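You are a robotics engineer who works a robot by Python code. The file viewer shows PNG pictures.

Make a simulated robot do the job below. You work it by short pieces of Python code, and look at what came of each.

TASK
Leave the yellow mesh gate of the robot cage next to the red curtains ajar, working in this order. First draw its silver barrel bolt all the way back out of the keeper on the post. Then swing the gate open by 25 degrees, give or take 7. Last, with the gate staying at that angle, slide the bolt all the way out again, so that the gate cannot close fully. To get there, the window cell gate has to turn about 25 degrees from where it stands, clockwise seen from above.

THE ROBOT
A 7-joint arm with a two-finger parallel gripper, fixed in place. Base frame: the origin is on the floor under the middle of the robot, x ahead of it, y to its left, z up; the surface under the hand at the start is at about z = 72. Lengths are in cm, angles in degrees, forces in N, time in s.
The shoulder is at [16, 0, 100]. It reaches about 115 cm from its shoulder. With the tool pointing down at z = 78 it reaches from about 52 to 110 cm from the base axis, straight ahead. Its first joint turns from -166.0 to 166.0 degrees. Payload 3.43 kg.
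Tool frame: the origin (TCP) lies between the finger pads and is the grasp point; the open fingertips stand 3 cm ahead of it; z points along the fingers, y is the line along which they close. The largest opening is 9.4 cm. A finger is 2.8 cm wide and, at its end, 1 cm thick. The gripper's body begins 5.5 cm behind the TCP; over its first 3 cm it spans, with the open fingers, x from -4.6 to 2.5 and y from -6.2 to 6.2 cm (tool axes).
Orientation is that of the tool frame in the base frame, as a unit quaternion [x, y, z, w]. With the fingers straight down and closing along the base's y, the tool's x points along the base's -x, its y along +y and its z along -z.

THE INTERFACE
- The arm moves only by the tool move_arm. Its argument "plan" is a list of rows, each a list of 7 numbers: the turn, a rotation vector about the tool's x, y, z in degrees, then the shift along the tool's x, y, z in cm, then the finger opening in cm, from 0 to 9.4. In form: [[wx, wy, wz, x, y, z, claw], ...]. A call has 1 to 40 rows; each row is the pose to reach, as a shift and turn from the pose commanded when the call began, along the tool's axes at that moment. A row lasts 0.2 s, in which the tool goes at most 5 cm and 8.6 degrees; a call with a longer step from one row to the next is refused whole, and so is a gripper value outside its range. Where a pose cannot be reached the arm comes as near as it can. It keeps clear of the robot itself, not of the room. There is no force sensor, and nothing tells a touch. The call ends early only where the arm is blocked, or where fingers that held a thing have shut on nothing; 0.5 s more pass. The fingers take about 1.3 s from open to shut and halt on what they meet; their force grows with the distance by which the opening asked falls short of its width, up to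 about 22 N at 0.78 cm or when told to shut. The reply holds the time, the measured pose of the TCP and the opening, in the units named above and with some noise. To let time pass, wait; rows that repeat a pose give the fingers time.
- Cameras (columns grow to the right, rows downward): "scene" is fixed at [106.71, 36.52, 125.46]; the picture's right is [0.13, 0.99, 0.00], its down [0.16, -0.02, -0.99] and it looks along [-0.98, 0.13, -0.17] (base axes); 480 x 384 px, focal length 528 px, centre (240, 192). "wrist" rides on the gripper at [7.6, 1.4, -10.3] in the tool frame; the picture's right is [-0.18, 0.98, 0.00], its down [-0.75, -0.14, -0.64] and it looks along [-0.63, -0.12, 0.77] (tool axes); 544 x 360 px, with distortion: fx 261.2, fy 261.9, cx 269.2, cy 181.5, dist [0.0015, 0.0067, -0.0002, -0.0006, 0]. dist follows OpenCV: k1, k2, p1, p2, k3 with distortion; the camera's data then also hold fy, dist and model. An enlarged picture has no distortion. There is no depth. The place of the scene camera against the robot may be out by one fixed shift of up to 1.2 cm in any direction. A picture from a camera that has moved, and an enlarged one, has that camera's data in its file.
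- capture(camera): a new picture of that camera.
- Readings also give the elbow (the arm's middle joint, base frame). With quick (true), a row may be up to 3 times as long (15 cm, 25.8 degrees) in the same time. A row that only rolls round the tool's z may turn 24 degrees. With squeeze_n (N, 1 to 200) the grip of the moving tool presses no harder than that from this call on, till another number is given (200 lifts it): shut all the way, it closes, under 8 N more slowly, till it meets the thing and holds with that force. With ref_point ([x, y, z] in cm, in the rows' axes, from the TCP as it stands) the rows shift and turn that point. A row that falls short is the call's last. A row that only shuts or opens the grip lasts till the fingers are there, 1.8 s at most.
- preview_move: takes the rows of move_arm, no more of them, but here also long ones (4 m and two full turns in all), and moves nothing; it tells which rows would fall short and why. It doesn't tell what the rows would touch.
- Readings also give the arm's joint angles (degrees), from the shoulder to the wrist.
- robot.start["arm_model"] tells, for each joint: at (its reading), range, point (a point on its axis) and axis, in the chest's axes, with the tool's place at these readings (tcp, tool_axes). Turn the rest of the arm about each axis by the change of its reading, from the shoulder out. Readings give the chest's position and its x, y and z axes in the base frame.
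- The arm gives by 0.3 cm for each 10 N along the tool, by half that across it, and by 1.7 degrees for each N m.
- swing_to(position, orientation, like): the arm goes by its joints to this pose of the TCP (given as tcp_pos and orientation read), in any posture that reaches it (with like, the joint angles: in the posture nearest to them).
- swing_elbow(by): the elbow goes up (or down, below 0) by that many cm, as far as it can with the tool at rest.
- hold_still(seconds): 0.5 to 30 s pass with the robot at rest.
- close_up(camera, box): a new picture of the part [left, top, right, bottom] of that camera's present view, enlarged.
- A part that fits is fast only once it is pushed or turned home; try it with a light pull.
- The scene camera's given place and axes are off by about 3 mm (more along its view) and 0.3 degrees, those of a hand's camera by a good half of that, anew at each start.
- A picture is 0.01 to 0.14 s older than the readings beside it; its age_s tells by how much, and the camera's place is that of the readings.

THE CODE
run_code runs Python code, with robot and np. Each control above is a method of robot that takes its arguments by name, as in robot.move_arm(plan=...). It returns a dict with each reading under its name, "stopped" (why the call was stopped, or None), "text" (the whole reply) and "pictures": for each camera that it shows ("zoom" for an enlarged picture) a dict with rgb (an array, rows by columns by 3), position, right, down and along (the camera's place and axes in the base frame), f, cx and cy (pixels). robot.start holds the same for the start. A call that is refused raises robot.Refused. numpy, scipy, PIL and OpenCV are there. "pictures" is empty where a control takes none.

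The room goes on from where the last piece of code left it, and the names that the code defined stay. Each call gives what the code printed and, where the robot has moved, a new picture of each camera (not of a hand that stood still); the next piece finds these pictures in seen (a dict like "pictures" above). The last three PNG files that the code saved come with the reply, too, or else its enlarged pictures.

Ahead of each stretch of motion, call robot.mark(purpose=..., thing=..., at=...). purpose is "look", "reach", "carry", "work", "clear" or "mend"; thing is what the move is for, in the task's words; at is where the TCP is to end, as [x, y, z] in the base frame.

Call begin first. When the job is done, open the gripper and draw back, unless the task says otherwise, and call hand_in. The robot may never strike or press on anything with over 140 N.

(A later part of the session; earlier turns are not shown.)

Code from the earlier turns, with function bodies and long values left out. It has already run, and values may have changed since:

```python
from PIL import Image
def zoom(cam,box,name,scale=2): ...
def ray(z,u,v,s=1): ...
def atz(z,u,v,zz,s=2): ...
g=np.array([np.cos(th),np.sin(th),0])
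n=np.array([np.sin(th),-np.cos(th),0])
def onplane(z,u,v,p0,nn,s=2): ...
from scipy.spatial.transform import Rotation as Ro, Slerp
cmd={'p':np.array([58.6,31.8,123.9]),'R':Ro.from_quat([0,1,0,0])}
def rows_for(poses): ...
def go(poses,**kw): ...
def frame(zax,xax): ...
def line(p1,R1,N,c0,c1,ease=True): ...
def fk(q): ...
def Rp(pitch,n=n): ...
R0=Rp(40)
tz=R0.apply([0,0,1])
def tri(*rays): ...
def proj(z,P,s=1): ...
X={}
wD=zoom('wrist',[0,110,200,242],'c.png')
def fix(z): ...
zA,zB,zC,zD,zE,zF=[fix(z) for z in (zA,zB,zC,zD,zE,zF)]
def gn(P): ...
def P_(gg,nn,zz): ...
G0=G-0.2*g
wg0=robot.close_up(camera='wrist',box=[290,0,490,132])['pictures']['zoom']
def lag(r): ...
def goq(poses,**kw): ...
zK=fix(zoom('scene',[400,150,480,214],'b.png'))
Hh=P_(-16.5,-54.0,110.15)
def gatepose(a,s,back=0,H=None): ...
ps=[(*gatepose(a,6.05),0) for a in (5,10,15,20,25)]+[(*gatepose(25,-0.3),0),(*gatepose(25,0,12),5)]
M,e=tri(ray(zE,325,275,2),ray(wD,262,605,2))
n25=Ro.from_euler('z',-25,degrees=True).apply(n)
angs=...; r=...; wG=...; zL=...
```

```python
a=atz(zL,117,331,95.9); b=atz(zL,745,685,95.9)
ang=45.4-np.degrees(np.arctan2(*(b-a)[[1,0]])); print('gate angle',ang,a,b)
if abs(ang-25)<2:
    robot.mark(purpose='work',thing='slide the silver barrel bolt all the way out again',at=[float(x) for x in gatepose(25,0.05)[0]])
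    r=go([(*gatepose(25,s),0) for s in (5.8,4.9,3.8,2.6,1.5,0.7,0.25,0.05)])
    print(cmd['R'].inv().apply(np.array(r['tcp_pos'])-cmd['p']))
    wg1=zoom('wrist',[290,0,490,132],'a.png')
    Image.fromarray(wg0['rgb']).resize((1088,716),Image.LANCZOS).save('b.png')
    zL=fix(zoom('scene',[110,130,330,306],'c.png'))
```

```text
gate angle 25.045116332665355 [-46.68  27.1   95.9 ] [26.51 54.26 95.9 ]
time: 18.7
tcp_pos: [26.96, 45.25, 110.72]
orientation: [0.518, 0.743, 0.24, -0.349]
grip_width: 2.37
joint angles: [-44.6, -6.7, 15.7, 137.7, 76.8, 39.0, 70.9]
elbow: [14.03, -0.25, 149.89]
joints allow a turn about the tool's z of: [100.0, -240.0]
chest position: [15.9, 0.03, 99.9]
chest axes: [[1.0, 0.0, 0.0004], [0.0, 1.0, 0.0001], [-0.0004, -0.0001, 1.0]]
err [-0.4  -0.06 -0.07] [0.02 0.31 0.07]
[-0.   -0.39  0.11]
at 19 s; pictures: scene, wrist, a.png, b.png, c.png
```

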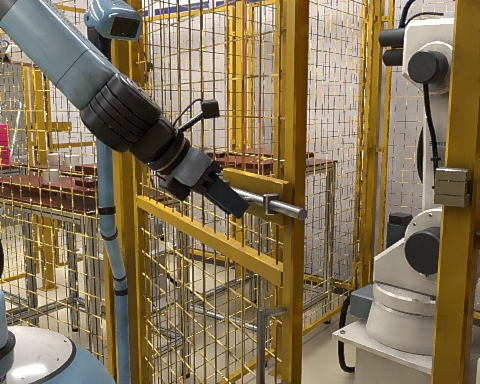

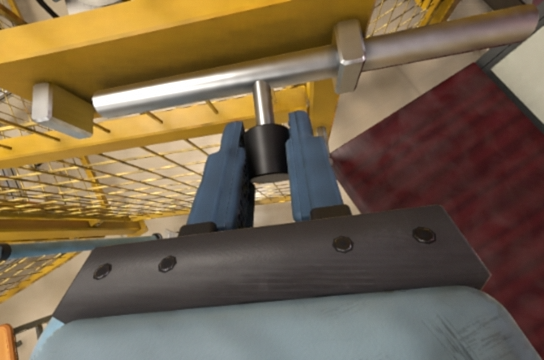

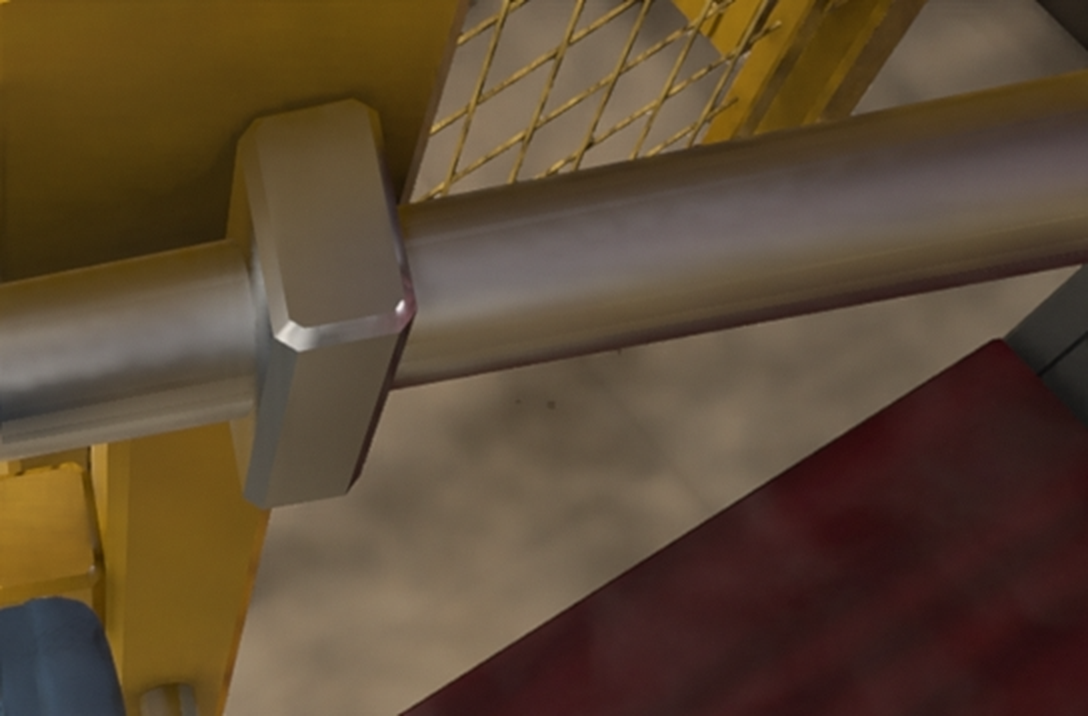

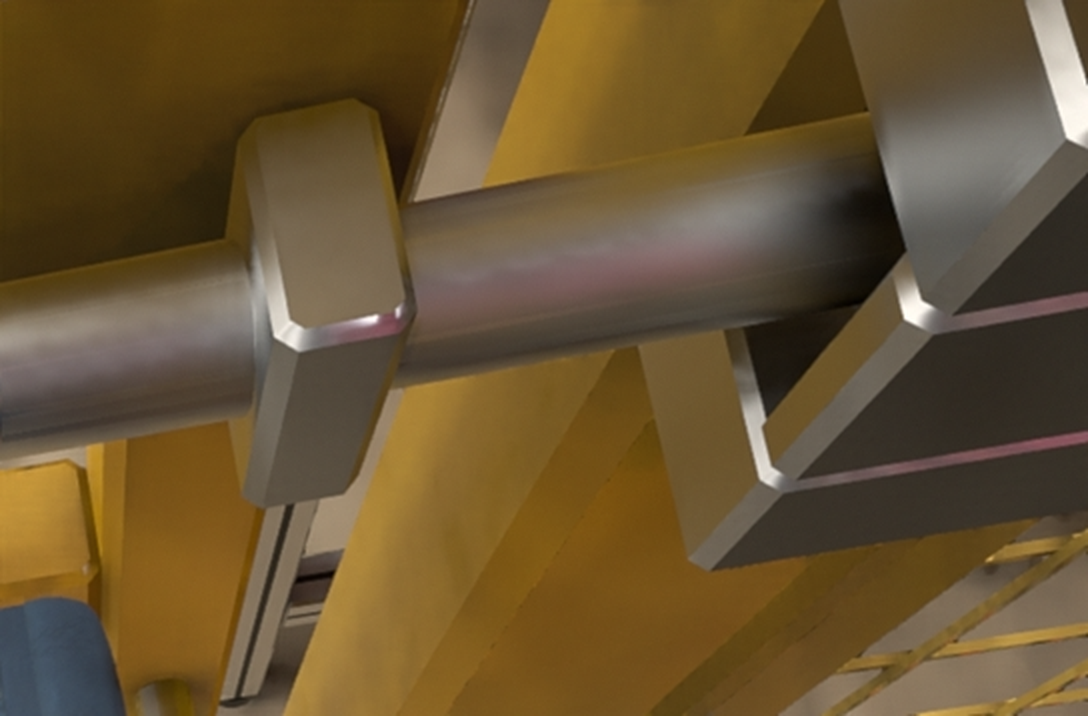

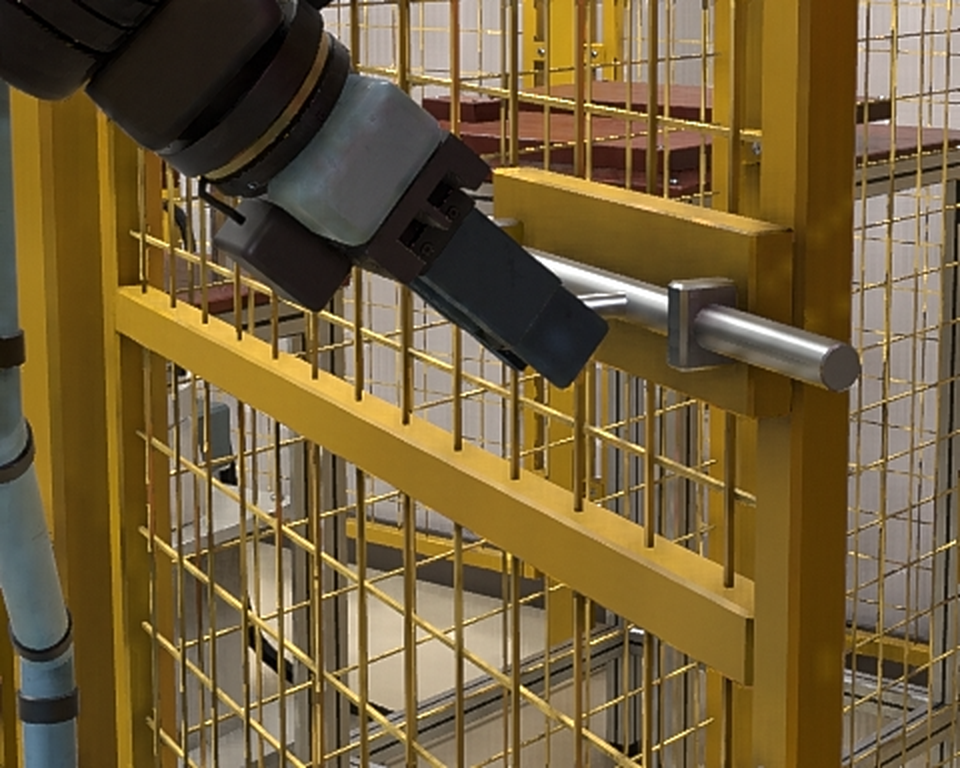

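```python
robot.mark(purpose='clear',thing='silver barrel bolt (its knob)',at=[float(x) for x in gatepose(25,0.05,15)[0]])
ps=[(*gatepose(25,0.05),5.2)]+[(*gatepose(25,0.05,b),5.2) for b in (0.8,2.5,5,8,11,13.6,15)]
pv=robot.preview_move(plan=rows_for(ps))['text']; print(pv)
if 'every row' in pv:
    r=go(ps)
    zM=fix(zoom('scene',[110,130,330,306],'a.png'))
    wM=zoom('wrist',[100,0,480,200],'b.png')
```

```text
every row is in reach
time: 21.5
tcp_pos: [31.53, 34.53, 120.44]
orientation: [0.517, 0.744, 0.242, -0.346]
grip_width: 5.19
joint angles: [-38.5, -20.3, 3.8, 134.8, 58.1, 58.7, 82.6]
elbow: [5.41, -8.05, 148.08]
joints allow a turn about the tool's z of: [90.0, -360.0]
chest position: [16.06, -0.02, 99.9]
chest axes: [[1.0, 0.0, -0.0003], [0.0, 1.0, 0.0], [0.0003, 0.0, 1.0]]
err [0.19 0.   0.01] [ 0.02 -0.13  0.05]
at 21 s; pictures: scene, wrist, a.png, b.png
```

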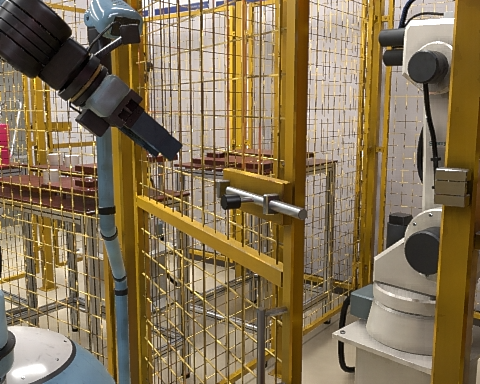

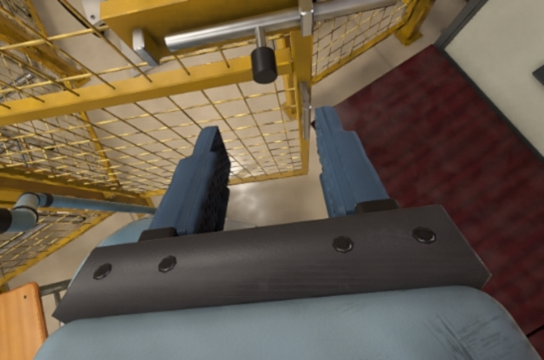

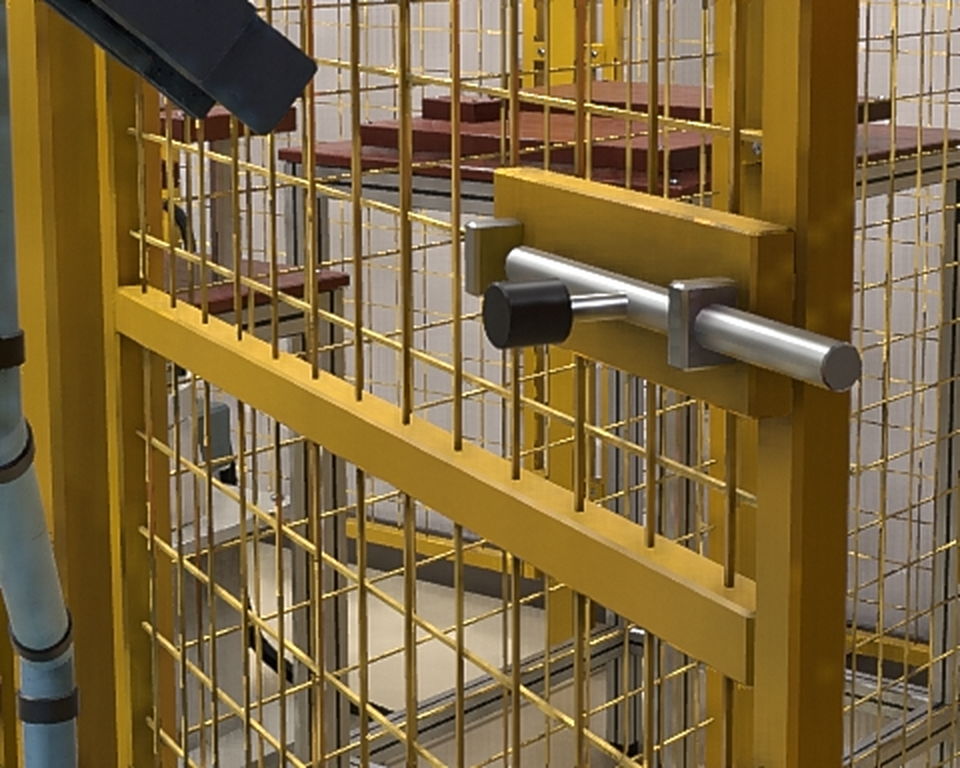

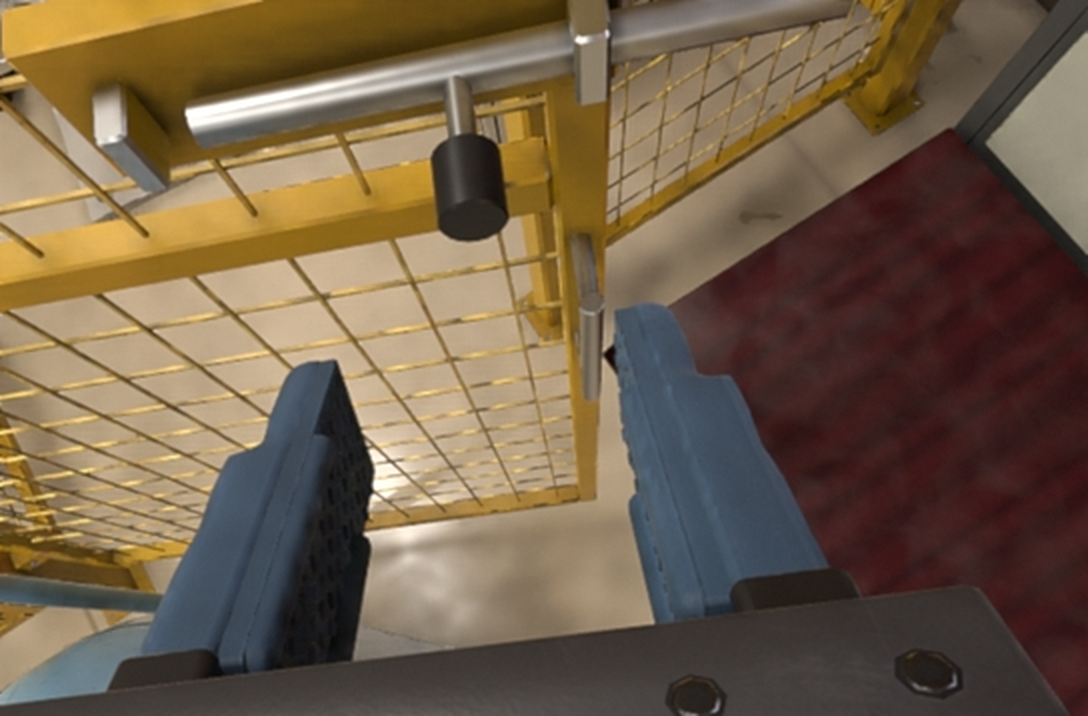

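```python
a=atz(zM,117,331,95.9); b=atz(zM,746,685,95.9)
print('gate angle',45.4-np.degrees(np.arctan2(*(b-a)[[1,0]])))
g25=Ro.from_euler('z',-25,degrees=True).apply(g)
print('knob to guide now',(atz(wM,592,42,111.47)-atz(wM,473,219,110.15))@g25,'at start',(X['guideR_top']-X['knobfront'])@g)
D=atz(wM,604,352,72); print('desk corner',D,np.linalg.norm((D-Hh)[:2]),'gate radius',69.1+16.5)
```

```text
gate angle 25.02102348866328
knob to guide now 4.62179024067794 at start 4.606058571473166
desk corner [29.92 56.71 72.  ] 85.50966587574106 gate radius 85.6
at 21 s; pictures: none, as the robot has not moved
```

```python
C,e=tri(ray(wg1,1003,338,2),ray(wG,893,283,2),ray(wM,951,128,2)); print(C,e)
D=atz(wM,604,352,C[2]); print(D,np.linalg.norm((D-Hh)[:2]),(D-Hh)@n25)
wN=zoom('wrist',[270,95,361,155],'a.png')
```

```text
[53.99 81.15 71.69] [array([0.07, 0.07, 0.08]), array([-0.02,  0.03,  0.01]), array([-0.05, -0.1 , -0.09])]
[29.89 56.83 71.69] 85.53542477792767 -0.9613663305171622
at 21 s; pictures: a.png
```

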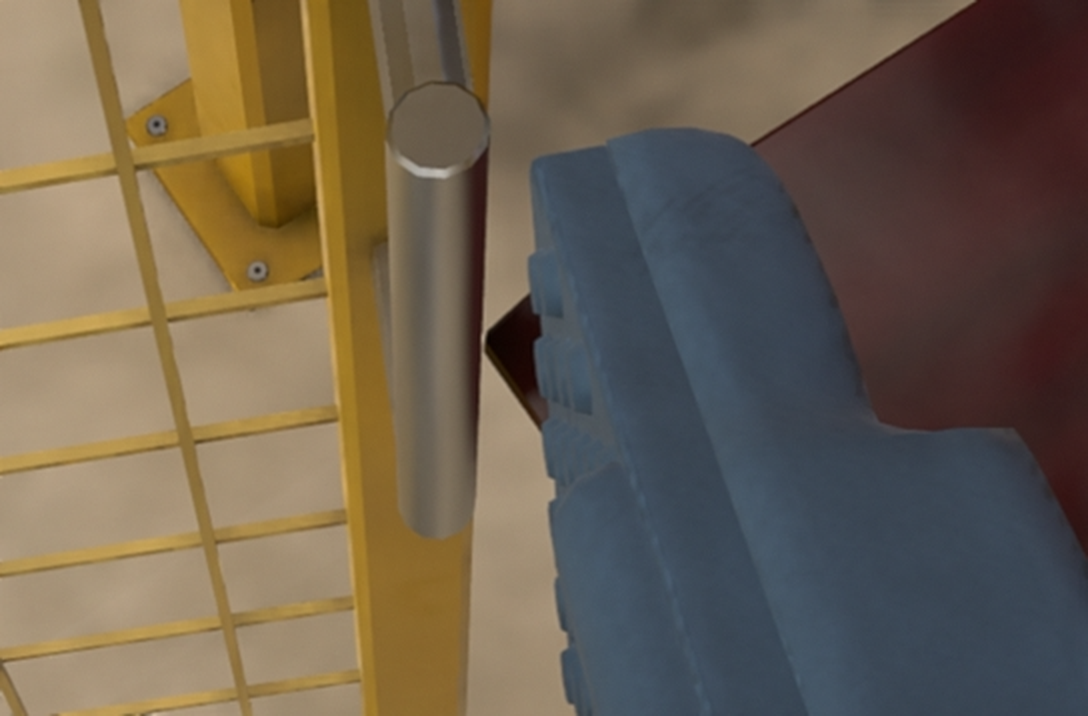

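Request:
hand_in()

```text
Handed in.
```

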